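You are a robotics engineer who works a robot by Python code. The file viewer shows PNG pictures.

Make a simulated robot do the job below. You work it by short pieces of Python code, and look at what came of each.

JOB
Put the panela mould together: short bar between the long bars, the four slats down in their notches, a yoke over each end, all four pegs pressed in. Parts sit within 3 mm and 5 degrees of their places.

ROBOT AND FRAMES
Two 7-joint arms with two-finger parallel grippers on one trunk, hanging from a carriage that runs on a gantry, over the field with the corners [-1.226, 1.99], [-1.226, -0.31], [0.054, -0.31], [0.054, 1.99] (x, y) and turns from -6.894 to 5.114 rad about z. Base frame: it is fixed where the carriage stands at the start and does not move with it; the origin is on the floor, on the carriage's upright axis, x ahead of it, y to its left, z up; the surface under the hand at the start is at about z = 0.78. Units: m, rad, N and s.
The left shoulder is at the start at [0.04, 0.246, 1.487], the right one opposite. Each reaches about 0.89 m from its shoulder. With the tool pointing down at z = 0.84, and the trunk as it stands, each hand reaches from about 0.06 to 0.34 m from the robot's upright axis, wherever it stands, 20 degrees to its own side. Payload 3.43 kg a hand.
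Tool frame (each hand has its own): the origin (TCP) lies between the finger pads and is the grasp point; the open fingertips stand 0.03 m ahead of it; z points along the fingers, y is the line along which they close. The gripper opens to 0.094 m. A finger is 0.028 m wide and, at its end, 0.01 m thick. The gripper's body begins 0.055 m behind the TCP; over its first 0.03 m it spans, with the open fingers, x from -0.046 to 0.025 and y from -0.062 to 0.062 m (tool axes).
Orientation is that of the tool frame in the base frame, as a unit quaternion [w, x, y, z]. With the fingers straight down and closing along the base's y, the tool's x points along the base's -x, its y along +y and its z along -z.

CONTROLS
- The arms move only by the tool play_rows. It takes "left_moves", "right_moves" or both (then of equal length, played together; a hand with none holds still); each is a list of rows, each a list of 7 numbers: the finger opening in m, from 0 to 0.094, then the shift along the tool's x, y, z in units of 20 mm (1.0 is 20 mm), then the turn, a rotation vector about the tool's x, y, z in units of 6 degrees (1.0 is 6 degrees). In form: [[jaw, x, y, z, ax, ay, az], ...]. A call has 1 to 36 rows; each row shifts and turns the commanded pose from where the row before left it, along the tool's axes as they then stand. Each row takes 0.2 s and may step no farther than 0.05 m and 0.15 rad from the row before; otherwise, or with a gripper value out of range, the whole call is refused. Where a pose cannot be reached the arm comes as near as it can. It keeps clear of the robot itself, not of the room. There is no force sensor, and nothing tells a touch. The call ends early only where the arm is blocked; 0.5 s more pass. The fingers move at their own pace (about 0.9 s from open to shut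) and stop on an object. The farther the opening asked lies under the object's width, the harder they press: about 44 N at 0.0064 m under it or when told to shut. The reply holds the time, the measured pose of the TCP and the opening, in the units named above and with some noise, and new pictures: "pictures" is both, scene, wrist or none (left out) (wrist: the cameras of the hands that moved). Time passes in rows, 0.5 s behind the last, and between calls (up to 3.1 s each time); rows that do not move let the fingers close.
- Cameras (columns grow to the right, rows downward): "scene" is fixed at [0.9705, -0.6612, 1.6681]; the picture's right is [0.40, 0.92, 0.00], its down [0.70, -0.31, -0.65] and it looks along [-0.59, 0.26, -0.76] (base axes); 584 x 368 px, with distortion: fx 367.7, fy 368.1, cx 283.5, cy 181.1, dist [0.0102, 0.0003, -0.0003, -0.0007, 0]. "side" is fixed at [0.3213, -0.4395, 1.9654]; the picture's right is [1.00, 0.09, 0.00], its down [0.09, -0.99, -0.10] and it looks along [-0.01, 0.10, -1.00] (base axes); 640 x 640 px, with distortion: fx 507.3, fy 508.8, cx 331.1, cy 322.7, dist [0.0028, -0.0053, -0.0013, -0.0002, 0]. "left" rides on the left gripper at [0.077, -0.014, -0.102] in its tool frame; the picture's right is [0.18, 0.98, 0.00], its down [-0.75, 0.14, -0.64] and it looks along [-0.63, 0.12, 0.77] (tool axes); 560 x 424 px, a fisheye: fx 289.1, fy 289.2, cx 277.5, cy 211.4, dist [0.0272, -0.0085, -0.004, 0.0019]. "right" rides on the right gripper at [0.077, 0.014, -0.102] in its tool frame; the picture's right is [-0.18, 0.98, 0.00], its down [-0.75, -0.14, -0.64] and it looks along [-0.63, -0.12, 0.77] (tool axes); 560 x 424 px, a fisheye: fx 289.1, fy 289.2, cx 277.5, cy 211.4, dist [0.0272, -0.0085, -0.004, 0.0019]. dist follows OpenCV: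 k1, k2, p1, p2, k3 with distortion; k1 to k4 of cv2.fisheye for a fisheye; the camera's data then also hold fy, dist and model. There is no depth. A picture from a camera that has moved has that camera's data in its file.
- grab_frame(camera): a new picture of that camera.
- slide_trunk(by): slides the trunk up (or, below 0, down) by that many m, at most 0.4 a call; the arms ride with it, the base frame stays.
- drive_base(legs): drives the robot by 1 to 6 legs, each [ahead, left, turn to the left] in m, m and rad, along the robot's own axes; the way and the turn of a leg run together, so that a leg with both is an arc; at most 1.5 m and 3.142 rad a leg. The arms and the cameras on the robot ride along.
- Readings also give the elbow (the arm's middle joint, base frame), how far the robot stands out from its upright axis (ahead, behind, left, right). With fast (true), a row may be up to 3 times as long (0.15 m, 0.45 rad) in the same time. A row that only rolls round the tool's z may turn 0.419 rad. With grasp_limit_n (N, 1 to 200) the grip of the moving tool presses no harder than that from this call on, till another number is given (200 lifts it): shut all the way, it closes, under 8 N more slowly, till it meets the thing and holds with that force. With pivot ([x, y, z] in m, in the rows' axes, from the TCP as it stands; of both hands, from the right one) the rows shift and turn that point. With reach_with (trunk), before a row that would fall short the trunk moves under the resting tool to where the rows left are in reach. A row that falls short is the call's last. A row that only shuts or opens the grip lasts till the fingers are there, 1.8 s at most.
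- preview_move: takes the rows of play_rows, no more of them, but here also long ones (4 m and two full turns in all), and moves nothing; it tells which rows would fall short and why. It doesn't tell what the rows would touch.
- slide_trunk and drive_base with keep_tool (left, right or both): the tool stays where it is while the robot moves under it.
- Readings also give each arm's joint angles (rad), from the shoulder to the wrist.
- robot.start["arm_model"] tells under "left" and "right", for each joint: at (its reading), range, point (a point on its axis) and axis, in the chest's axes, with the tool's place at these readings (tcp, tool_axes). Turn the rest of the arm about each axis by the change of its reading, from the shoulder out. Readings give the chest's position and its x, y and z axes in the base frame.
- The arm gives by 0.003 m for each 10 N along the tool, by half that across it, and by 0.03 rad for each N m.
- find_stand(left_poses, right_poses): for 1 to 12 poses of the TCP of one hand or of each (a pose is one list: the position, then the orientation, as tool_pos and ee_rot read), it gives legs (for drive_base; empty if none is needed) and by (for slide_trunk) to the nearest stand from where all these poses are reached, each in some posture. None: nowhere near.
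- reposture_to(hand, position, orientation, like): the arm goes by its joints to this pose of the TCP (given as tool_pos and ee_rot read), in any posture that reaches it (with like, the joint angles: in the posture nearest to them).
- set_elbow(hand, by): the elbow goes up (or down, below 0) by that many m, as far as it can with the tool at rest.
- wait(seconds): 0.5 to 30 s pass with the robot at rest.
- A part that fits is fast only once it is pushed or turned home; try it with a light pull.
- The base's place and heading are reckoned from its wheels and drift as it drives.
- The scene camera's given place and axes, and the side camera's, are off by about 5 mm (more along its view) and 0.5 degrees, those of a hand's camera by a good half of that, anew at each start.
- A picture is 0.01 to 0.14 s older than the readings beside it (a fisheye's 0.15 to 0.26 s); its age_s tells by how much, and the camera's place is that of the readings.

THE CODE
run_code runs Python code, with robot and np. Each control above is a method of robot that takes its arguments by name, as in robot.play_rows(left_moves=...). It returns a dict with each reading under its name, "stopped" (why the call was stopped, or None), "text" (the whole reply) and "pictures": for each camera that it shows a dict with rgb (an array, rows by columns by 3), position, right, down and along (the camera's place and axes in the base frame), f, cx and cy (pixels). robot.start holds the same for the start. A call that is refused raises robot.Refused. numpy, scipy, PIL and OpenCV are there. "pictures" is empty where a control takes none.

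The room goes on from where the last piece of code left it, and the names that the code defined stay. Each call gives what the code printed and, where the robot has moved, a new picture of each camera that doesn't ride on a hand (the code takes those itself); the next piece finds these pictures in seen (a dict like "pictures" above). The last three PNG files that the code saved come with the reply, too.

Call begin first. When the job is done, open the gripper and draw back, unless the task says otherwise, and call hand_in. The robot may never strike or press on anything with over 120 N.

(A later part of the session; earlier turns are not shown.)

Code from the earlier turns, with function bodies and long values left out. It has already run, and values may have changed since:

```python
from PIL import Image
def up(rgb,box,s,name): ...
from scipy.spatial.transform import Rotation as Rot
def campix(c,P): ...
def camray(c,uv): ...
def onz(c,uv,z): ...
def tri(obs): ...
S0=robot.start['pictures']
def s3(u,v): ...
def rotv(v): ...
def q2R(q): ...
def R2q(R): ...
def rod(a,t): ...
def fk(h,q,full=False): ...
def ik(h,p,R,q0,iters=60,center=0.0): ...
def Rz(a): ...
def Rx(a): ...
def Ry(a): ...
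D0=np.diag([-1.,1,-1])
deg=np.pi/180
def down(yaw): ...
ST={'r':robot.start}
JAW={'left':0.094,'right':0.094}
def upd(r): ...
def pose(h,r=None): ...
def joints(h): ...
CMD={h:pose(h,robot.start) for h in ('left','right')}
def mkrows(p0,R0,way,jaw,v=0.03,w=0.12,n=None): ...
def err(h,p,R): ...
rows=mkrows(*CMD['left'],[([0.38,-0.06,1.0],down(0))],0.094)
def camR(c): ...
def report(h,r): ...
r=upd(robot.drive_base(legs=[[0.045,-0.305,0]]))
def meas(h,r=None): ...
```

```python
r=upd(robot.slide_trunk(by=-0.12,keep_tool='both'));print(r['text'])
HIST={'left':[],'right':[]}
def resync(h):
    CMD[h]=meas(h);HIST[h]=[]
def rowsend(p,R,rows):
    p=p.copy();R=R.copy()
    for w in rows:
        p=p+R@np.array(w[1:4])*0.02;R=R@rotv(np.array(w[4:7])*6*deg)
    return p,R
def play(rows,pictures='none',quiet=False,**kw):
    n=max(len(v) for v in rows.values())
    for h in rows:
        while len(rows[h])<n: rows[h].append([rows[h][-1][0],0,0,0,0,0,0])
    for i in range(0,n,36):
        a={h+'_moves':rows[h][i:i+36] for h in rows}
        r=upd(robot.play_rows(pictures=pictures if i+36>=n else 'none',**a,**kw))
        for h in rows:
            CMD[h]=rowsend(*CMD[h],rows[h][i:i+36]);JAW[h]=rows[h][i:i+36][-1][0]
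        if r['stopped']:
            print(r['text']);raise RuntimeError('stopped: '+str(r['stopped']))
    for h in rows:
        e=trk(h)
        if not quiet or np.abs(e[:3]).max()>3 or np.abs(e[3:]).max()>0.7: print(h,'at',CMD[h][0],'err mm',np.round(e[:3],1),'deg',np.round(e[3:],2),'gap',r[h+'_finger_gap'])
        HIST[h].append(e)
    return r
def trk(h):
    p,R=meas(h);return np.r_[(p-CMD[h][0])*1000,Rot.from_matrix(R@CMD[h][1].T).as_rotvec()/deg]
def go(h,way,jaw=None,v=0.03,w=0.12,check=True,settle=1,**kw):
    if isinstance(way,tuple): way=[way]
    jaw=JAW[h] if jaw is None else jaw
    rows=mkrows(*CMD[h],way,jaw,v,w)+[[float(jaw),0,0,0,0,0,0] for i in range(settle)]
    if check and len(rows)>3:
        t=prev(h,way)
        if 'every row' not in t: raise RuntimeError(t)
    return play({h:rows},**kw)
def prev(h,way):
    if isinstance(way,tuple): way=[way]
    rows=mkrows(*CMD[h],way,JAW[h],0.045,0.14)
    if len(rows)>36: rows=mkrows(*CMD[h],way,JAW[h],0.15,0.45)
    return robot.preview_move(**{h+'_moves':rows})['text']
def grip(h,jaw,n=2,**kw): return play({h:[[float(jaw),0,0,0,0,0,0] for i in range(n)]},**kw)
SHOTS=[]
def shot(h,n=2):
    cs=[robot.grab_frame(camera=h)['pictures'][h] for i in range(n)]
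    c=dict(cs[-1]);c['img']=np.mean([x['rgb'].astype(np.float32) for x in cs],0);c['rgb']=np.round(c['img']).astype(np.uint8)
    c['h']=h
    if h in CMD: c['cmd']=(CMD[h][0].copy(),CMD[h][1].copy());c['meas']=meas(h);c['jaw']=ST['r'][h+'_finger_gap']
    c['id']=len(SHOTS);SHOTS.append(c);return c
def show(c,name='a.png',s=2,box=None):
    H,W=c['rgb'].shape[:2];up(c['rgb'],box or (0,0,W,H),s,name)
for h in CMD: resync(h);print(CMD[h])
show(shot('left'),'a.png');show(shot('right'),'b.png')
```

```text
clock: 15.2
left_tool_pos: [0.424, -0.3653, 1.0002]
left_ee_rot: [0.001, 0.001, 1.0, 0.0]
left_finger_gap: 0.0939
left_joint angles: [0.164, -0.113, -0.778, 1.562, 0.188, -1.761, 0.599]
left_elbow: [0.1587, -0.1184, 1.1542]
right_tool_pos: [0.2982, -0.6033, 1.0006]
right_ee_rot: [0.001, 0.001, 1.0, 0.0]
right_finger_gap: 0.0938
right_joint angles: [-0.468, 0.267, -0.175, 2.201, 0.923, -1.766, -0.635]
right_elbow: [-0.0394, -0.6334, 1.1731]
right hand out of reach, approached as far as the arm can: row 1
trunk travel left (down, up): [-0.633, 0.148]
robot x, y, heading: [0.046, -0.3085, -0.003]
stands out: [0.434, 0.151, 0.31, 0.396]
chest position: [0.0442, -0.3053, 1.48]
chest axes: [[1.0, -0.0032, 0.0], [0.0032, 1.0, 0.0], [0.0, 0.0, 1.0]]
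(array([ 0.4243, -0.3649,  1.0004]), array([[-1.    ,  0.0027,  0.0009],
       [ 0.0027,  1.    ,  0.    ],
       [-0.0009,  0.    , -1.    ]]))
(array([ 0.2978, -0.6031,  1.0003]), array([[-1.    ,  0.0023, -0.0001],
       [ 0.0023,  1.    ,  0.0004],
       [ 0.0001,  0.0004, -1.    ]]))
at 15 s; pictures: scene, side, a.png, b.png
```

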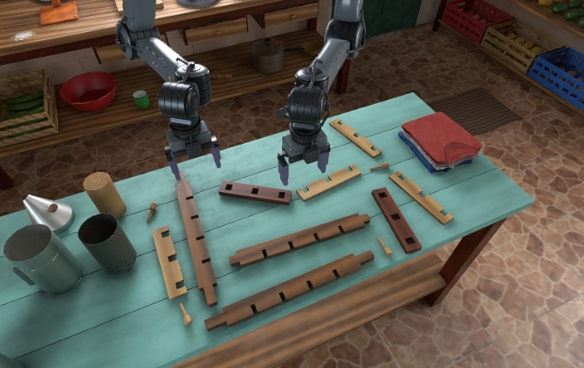

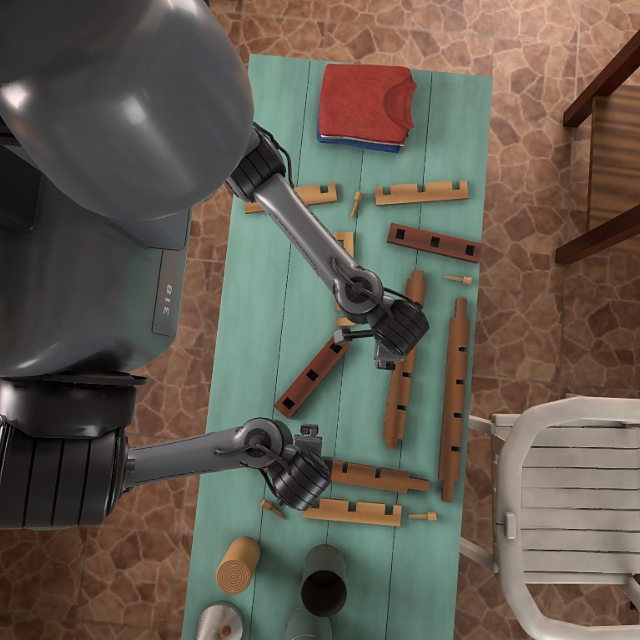

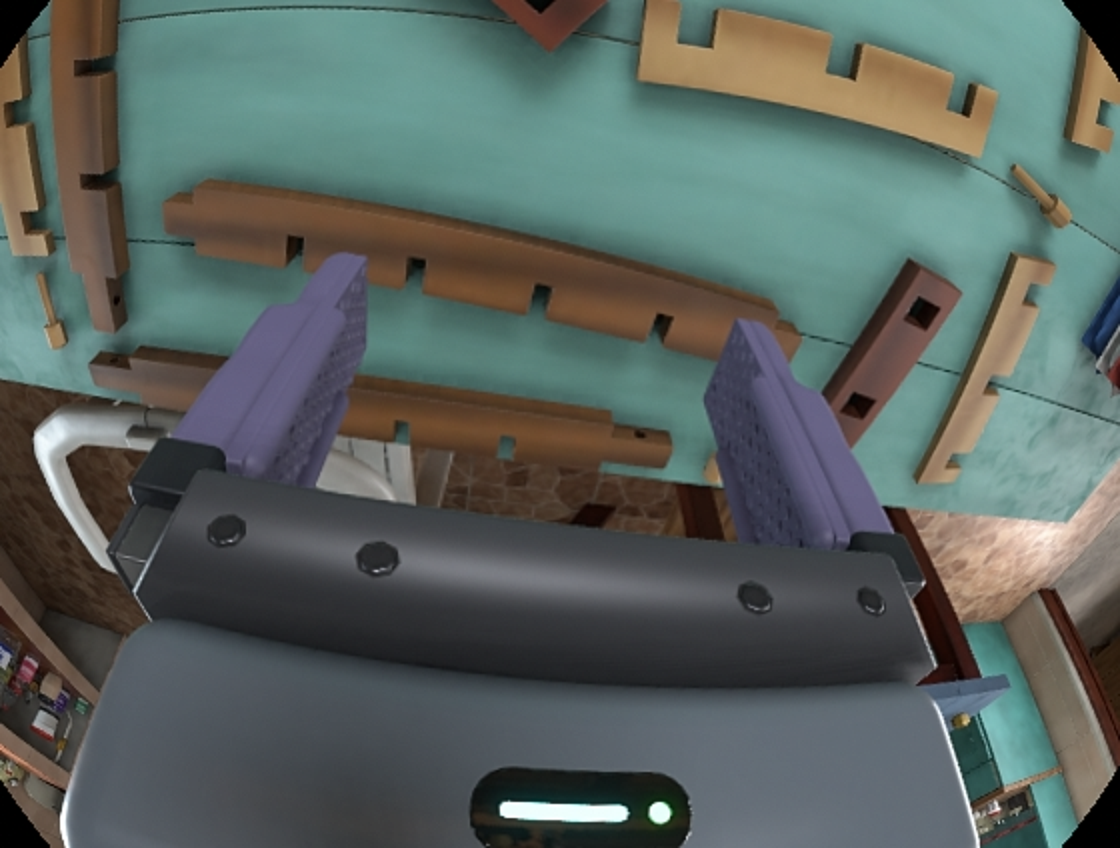

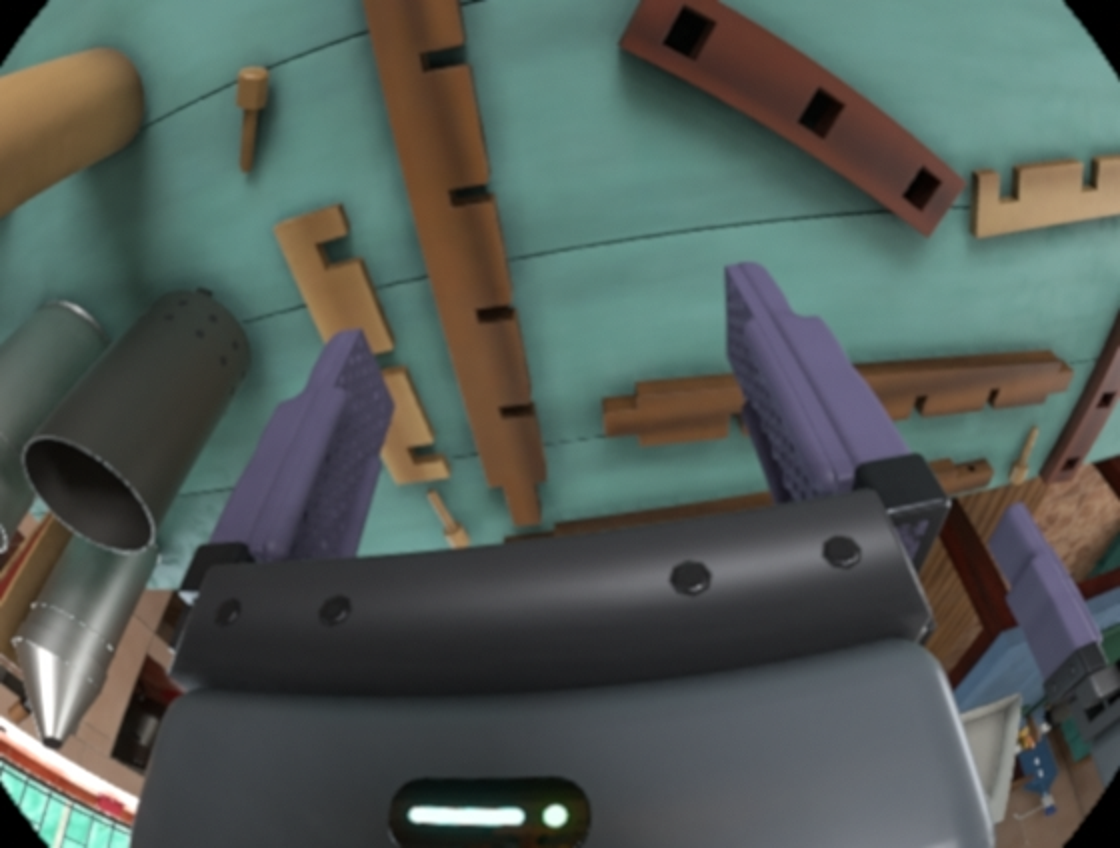

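```python
def slide(by):
    z0=ST['r']['chest position'][2]
    r=upd(robot.slide_trunk(by=by))
    print('chest',r['chest position'],r['trunk travel left (down, up)'])
    for h in CMD:
        CMD[h]=(CMD[h][0]+np.array([0,0,by]),CMD[h][1]);print(h,CMD[h][0],np.round(trk(h),2))
    return r
r=slide(-0.10)
show(shot('left'),'a.png');show(shot('right'),'b.png')
```

```text
chest [0.0431, -0.3053, 1.3788] [-0.533, 0.248]
left [ 0.4243 -0.3649  0.9004] [-0.19  0.23 -0.17  0.02 -0.   -0.03]
right [ 0.2978 -0.6031  0.9003] [-0.56  0.41 -0.22  0.07  0.04 -0.06]
at 17 s; pictures: scene, side, a.png, b.png
```

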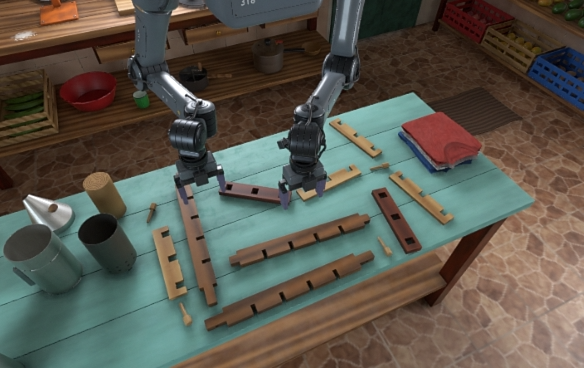

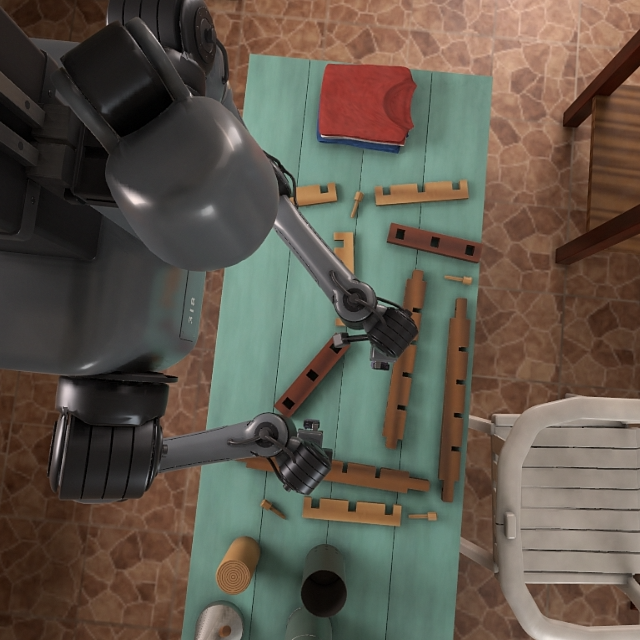

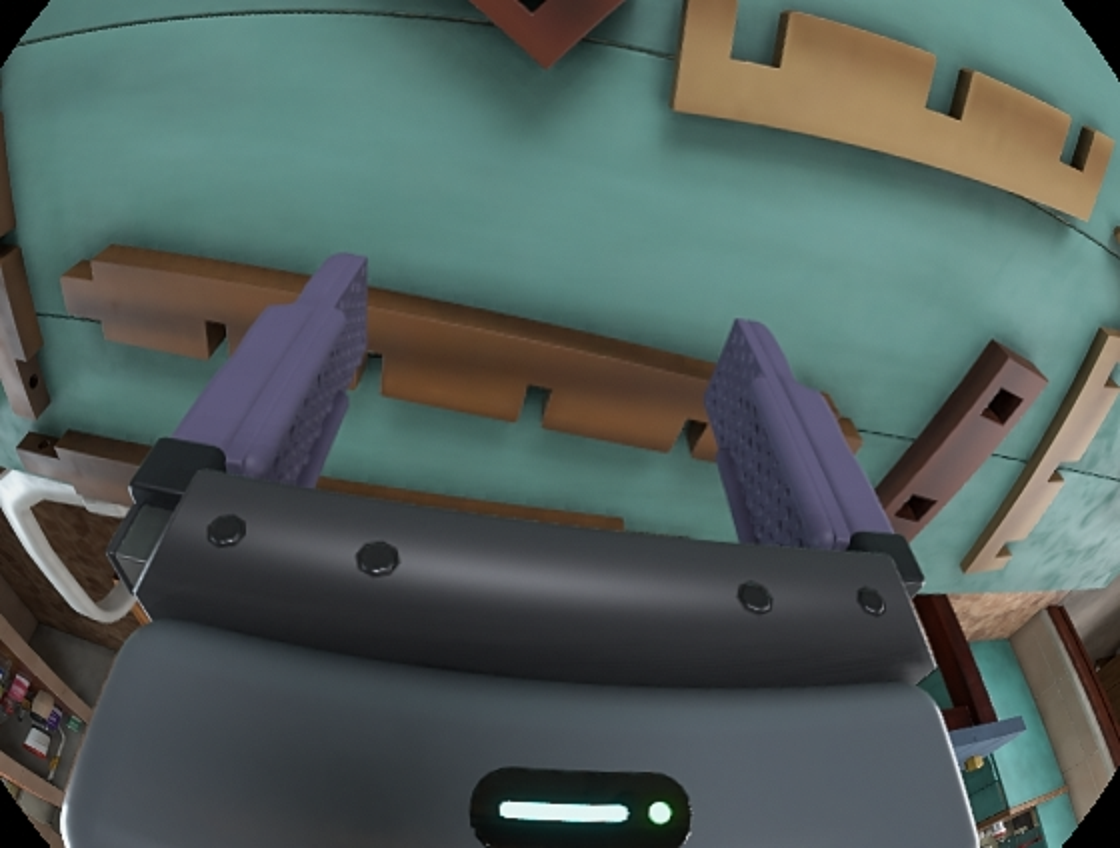

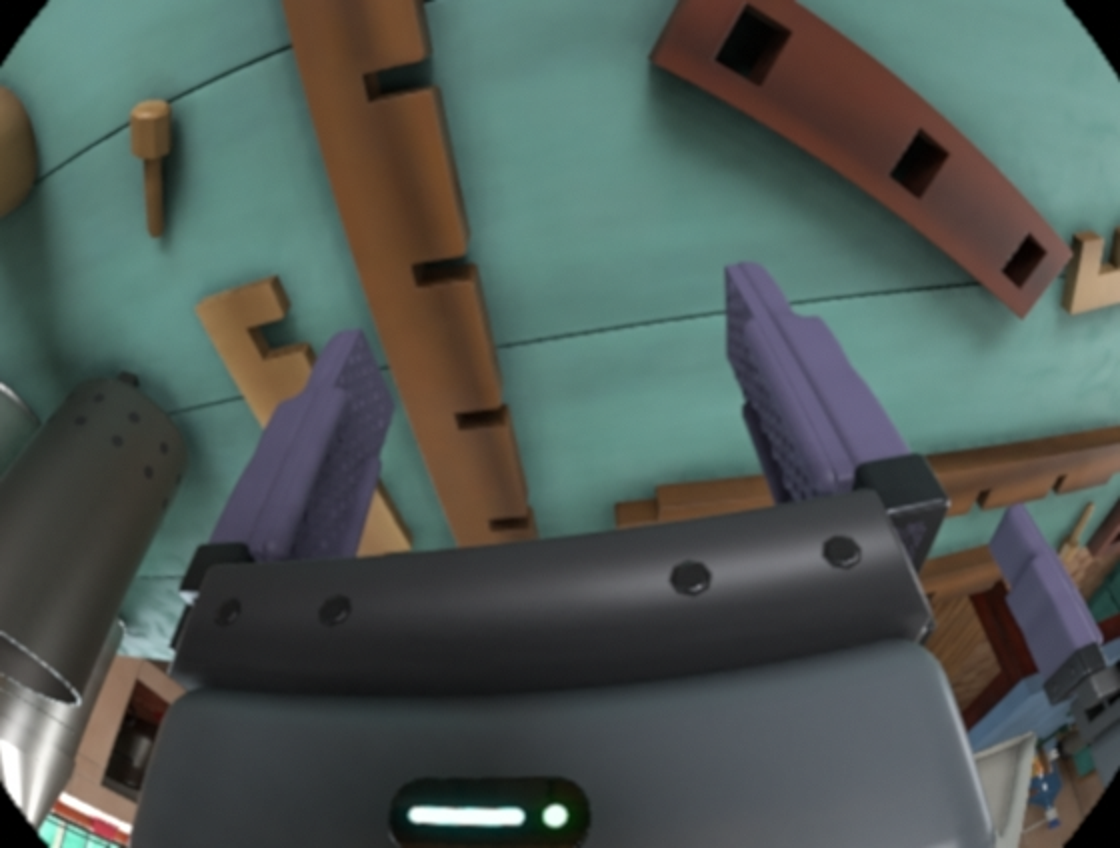

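```python
def yawway(h,p,yaw,R1=None):
    p0,R0=CMD[h];x=R0[:,0];y0=np.arctan2(-x[1],-x[0])
    return y0
def curyaw(h):
    x=CMD[h][1][:,0];return np.arctan2(-x[1],-x[0])
def arc(p0,y0,p1,y1):
    n=max(1,int(np.ceil(abs(y1-y0)/1.2)))
    return [(np.array(p0)+(np.array(p1)-p0)*(i+1)/n,down(y0+(y1-y0)*(i+1)/n)) for i in range(n)]
for h,p in (('left',[0.33,-0.2,0.88]),('right',[0.3,-0.58,0.88])):
  for yw in (-180,-135,-90,90,135,180):
    print(h,yw,prev(h,[(p,down(0))]+arc(np.array(p),0,p,yw*deg)))
```

```text
left -180 every row is in reach
left -135 every row is in reach
left -90 every row is in reach
left 90 every row is in reach
left 135 every row is in reach
left 180 every row is in reach
right -180 every row is in reach
right -135 every row is in reach
right -90 every row is in reach
right 90 every row is in reach
right 135 every row is in reach
right 180 every row is in reach
at 17 s; pictures: scene, side
```

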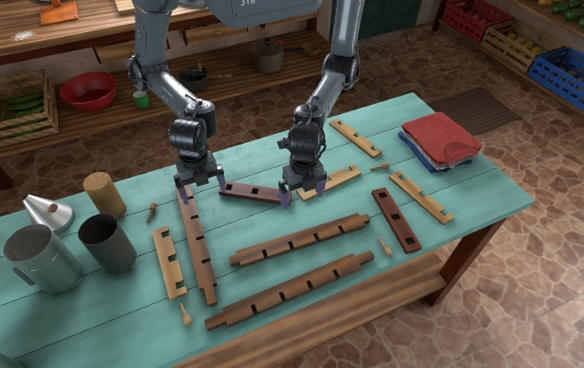

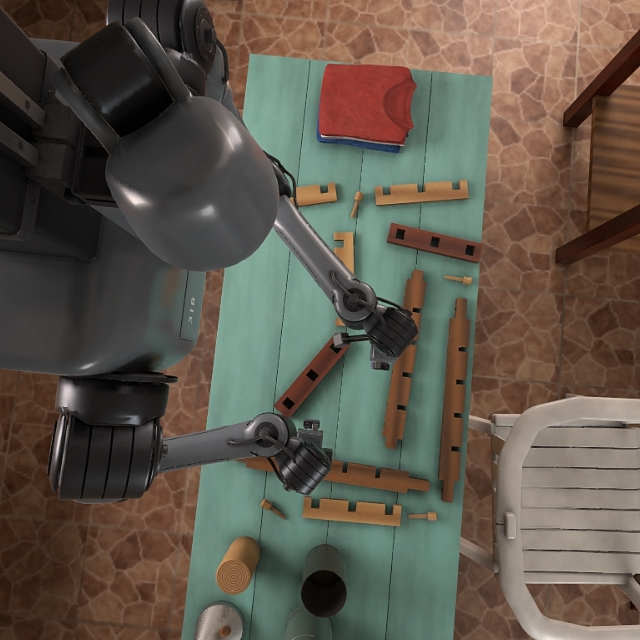

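```python
YAW={'left':0.0,'right':0.0}
def godown(h,p,yaw,**kw):
    p0=CMD[h][0];y0=curyaw(h);y0+=2*np.pi*np.round((YAW[h]-y0)/(2*np.pi))
    r=go(h,arc(p0,y0,np.array(p,float),yaw),**kw);YAW[h]=yaw;return r
def sheet(cs,name,cols=3,crop=(0,0,560,300),s=1):
    x0,y0,x1,y1=crop;ims=[c['rgb'][y0:y1,x0:x1] if isinstance(c,dict) else c[y0:y1,x0:x1] for c in cs]
    while len(ims)%cols: ims.append(np.zeros_like(ims[0]))
    im=np.vstack([np.hstack(ims[i:i+cols]) for i in range(0,len(ims),cols)])
    Image.fromarray(im).resize((int(im.shape[1]*s),int(im.shape[0]*s)),Image.BICUBIC).save(name)
LS=[]
for p,yw in [((0.35,-0.22,0.87),0),((0.33,-0.2,0.86),45),((0.33,-0.16,0.87),90),((0.36,-0.05,0.86),0),((0.36,-0.12,0.92),-45),((0.33,-0.25,0.87),-90),((0.30,-0.2,0.88),-160),((0.47,-0.26,0.87),-90),((0.52,-0.12,0.88),-90),((0.53,-0.12,0.86),0),((0.52,-0.2,0.87),0),((0.22,-0.06,0.87),0)]:
    godown('left',p,yw*deg,settle=2);LS.append(shot('left'));print(joints('left'),ST['r']['chest position'])
sheet(LS[:6],'a.png',2,s=1.3);sheet(LS[6:],'b.png',2,s=1.3)
```

```text
left at [ 0.35 -0.22  0.87] err mm [-0.4  1.2 -1.2] deg [ 0.02 -0.09 -0.14] gap 0.0939
[-0.185  0.164 -0.6    1.946  0.209 -1.703  0.412] [0.0431, -0.3054, 1.3788]
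left at [ 0.33 -0.2   0.86] err mm [-0.4  0.6 -1.3] deg [-0.14  0.02  0.12] gap 0.0939
[-0.213  0.239 -0.677  1.974  0.524 -1.67   0.981] [0.0431, -0.3054, 1.3788]
left at [ 0.33 -0.16  0.87] err mm [-0.7 -0.3  0.2] deg [ 0.02 -0.06 -0.12] gap 0.0939
[-0.206  0.309 -0.682  2.025  0.812 -1.712  1.497] [0.0431, -0.3054, 1.3788]
left at [ 0.36 -0.05  0.86] err mm [-0.8 -0.9 -1.7] deg [-0.08  0.33 -0.06] gap 0.0939
[-0.346  0.026 -0.028  1.998  0.182 -1.66  -0.145] [0.0431, -0.3054, 1.3788]
left at [ 0.36 -0.12  0.92] err mm [ 0.1 -1.5  0.1] deg [0.14 0.05 0.08] gap 0.0939
[-0.283  0.14  -0.288  2.14   0.183 -1.834 -0.642] [0.043, -0.3053, 1.379]
left at [ 0.33 -0.25  0.87] err mm [-1.8 -0.3 -0.4] deg [ 0.03 -0.11  0.01] gap 0.0939
[-0.206  0.136 -0.616  1.948 -0.086 -1.702 -0.853] [0.043, -0.3053, 1.3791]
left at [ 0.3  -0.2   0.88] err mm [-0.1  0.6 -1.7] deg [ 0.07  0.02 -0.03] gap 0.0939
[-0.394  0.072 -0.342  2.086 -0.513 -1.71  -1.937] [0.043, -0.3053, 1.3787]
left at [ 0.47 -0.26  0.87] err mm [-1.8 -0.6 -0.1] deg [-0.13  0.23 -0.29] gap 0.0939
[ 0.106 -0.061 -0.463  1.573 -0.035 -1.696 -1.072] [0.0428, -0.3053, 1.3787]
left at [ 0.52 -0.12  0.88] err mm [-0.1 -0.6 -0.3] deg [-0.06  0.08 -0.03] gap 0.0939
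[ 0.14  -0.035 -0.091  1.574 -0.145 -1.719 -1.33 ] [0.0429, -0.3056, 1.3787]
left at [ 0.53 -0.12  0.86] err mm [-0.9 -0.9 -0.4] deg [-0.26  0.01  0.05] gap 0.0939
[ 0.192 -0.009 -0.251  1.459  0.527 -1.658 -0.272] [0.0431, -0.3054, 1.3787]
left at [ 0.52 -0.2   0.87] err mm [-0.   0.6 -1.2] deg [-0.19 -0.02 -0.04] gap 0.0939
[ 0.22  -0.042 -0.442  1.447  0.574 -1.679 -0.129] [0.0431, -0.3051, 1.3787]
left at [ 0.22 -0.06  0.87] err mm [ 0.4 -0.3  0.9] deg [-0.29 -0.07 -0.13] gap 0.0939
[-0.728  0.173 -0.262  2.274  0.817 -1.51  -0.506] [0.0434, -0.3053, 1.3786]
at 45 s; pictures: scene, side, a.png, b.png
```

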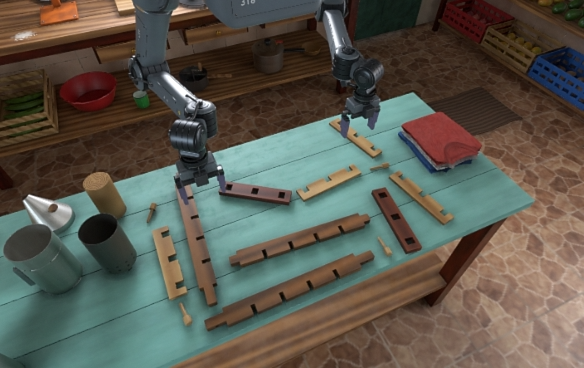

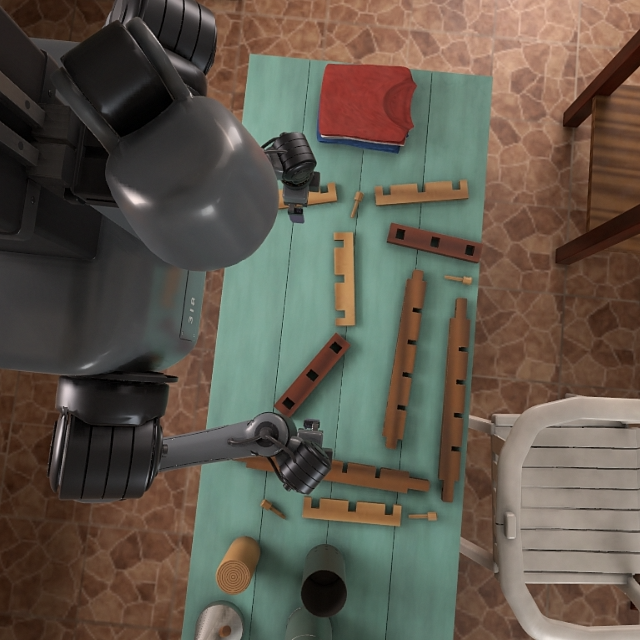

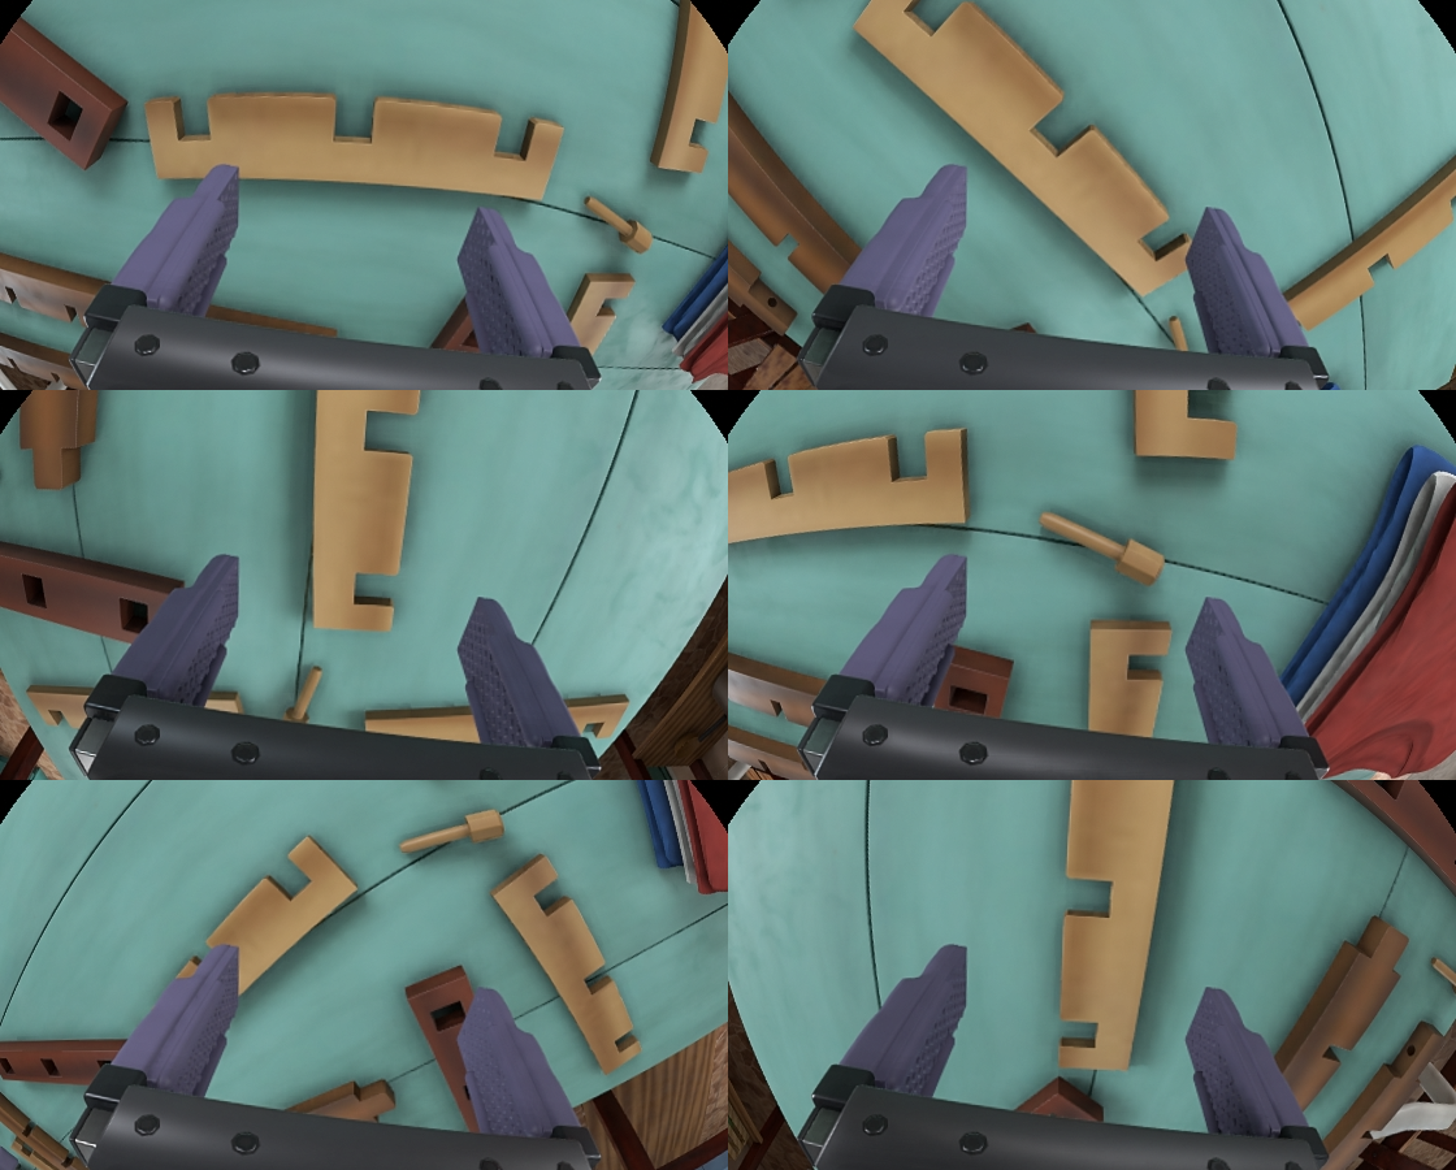

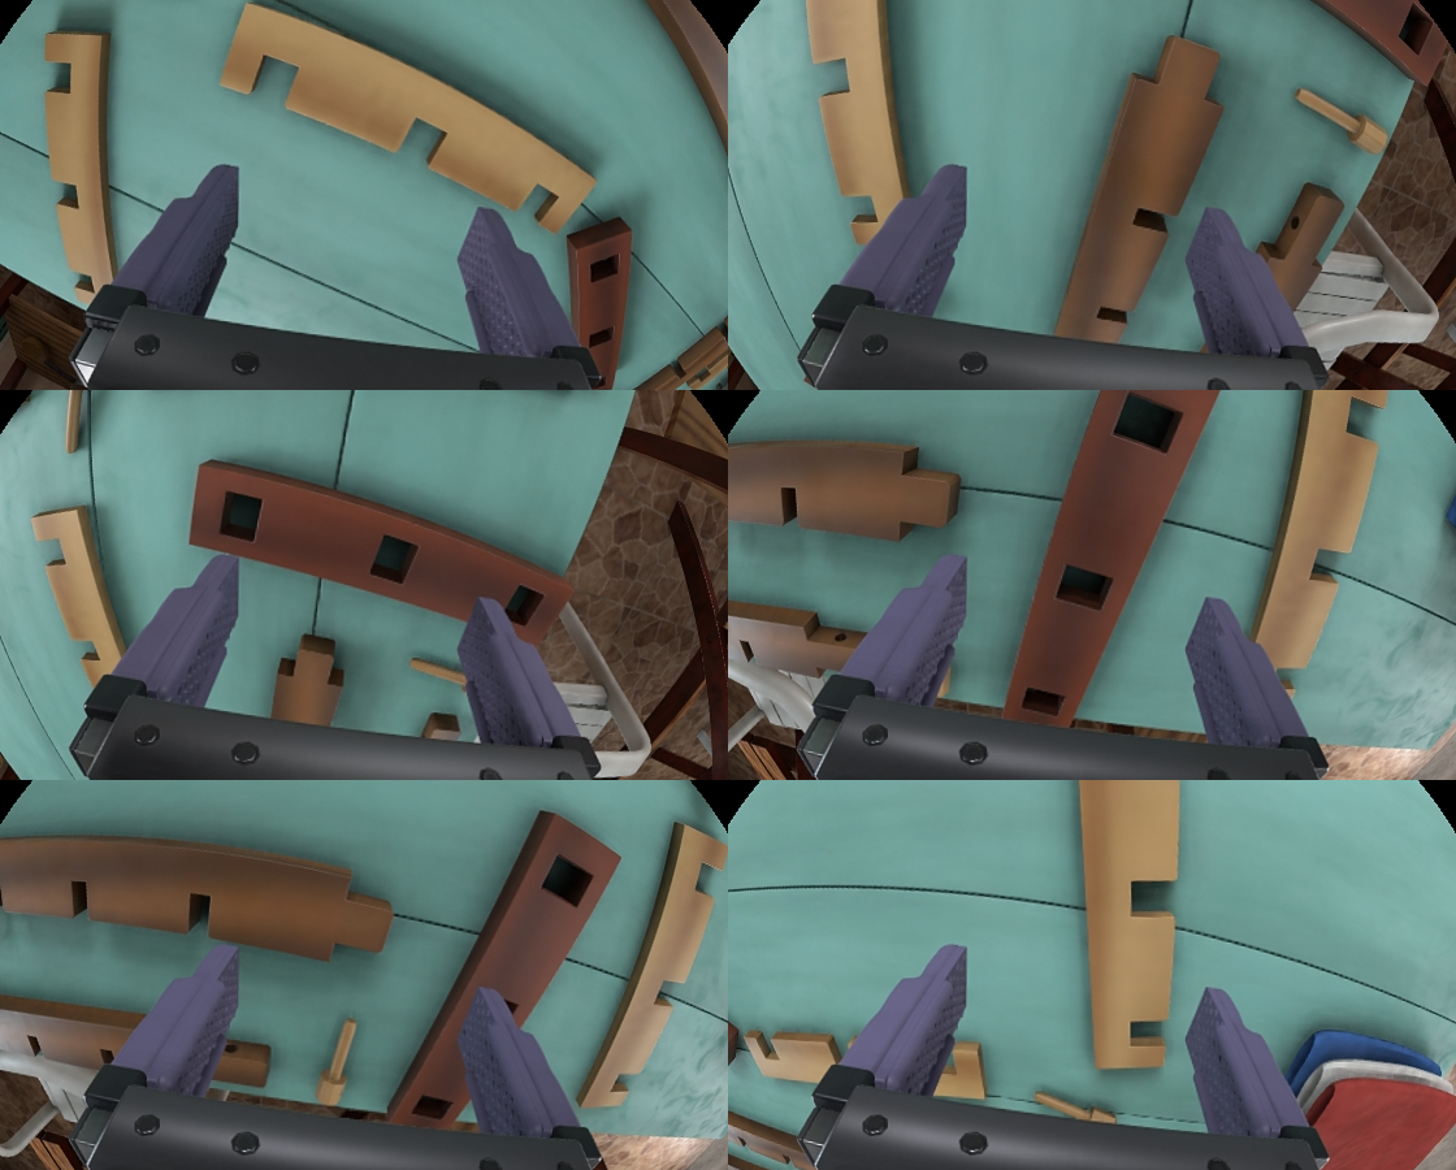

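```python
RS=[]
for p,yw in [((0.30,-0.46,0.87),0),((0.3,-0.42,0.87),45),((0.3,-0.42,0.9),90),((0.28,-0.46,0.88),150),((0.30,-0.50,0.87),-45),((0.32,-0.68,0.88),-90),((0.45,-0.70,0.88),-90),((0.55,-0.68,0.88),-60),((0.56,-0.58,0.87),0),((0.54,-0.46,0.88),0),((0.42,-0.68,0.87),0),((0.22,-0.68,0.87),0)]:
    godown('right',p,yw*deg,settle=2);RS.append(shot('right'));print(joints('right'),ST['r']['chest position'])
sheet(RS,'a.png',3,s=1)
show(LS[0],'b.png',4,(100,50,460,180))
show(LS[7],'c.png',5,(280,10,530,240))
```

```text
right at [ 0.3  -0.46  0.87] err mm [ 0.3 -0.7  0.1] deg [-0.11 -0.06 -0.18] gap 0.0938
[-0.278  0.36  -0.696  2.091  0.822 -1.684 -0.054] [0.043, -0.3056, 1.3786]
right at [ 0.3  -0.42  0.87] err mm [-0.3 -0.8 -0.8] deg [ 0.13 -0.13 -0.13] gap 0.0938
[-0.251  0.325 -0.744  2.065  0.592 -1.677 -0.579] [0.0431, -0.3055, 1.3793]
right at [ 0.3  -0.42  0.9 ] err mm [-0.9  0.3 -0.1] deg [ 0.17 -0.04  0.18] gap 0.0938
[-0.293  0.3   -0.646  2.159  0.304 -1.751 -1.175] [0.043, -0.3054, 1.3793]
right at [ 0.28 -0.46  0.88] err mm [-0.5  0.2 -0.9] deg [-0.07 -0.17  0.15] gap 0.0938
[-0.494  0.211 -0.374  2.183 -0.044 -1.648 -2.152] [0.0431, -0.3055, 1.3793]
right at [ 0.3  -0.5   0.87] err mm [-0.4  0.1  1.5] deg [-0.04 -0.01  0.07] gap 0.0938
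[-0.29   0.387 -0.653  2.096  1.103 -1.698  0.419] [0.0433, -0.3053, 1.3804]
right at [ 0.32 -0.68  0.88] err mm [-0.1  0.3 -0.5] deg [0.25 0.16 0.03] gap 0.0938
[-0.337  0.215  0.024  2.     1.175 -1.806  0.45 ] [0.0432, -0.3051, 1.3803]
right at [ 0.45 -0.7   0.88] err mm [-0.  -0.8  0.8] deg [0.28 0.22 0.1 ] gap 0.0938
[ 0.052  0.204  0.031  1.628  1.052 -1.81   0.483] [0.0432, -0.3053, 1.3803]
right at [ 0.55 -0.68  0.88] err mm [-0.7 -1.8 -0.1] deg [ 0.12  0.18 -0.04] gap 0.0938
[ 0.316  0.106  0.079  1.326  0.757 -1.684  0.183] [0.0431, -0.3053, 1.3803]
right at [ 0.56 -0.58  0.87] err mm [ 0.8 -2.2 -0.3] deg [-0.14  0.23 -0.14] gap 0.0938
[ 0.269  0.026 -0.021  1.381  0.328 -1.658 -0.314] [0.0433, -0.3054, 1.3803]
right at [ 0.54 -0.46  0.88] err mm [-0.2 -1.4  0.4] deg [-0.11  0.23 -0.23] gap 0.0938
[ 0.237 -0.019 -0.305  1.456  0.41  -1.703 -0.105] [0.0433, -0.3055, 1.3803]
right at [ 0.42 -0.68  0.87] err mm [-0.1 -0.8  0.9] deg [0.05 0.16 0.16] gap 0.0938
[-0.098  0.017  0.265  1.803  0.293 -1.721 -0.559] [0.0432, -0.3053, 1.3803]
right at [ 0.22 -0.68  0.87] err mm [ 0.3 -0.7  1.5] deg [-0.01  0.12  0.13] gap 0.0938
[-0.564 -0.159  0.319  2.187  0.876 -1.623 -1.234] [0.044, -0.3053, 1.3786]
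at 74 s; pictures: scene, side, a.png, b.png, c.png
```

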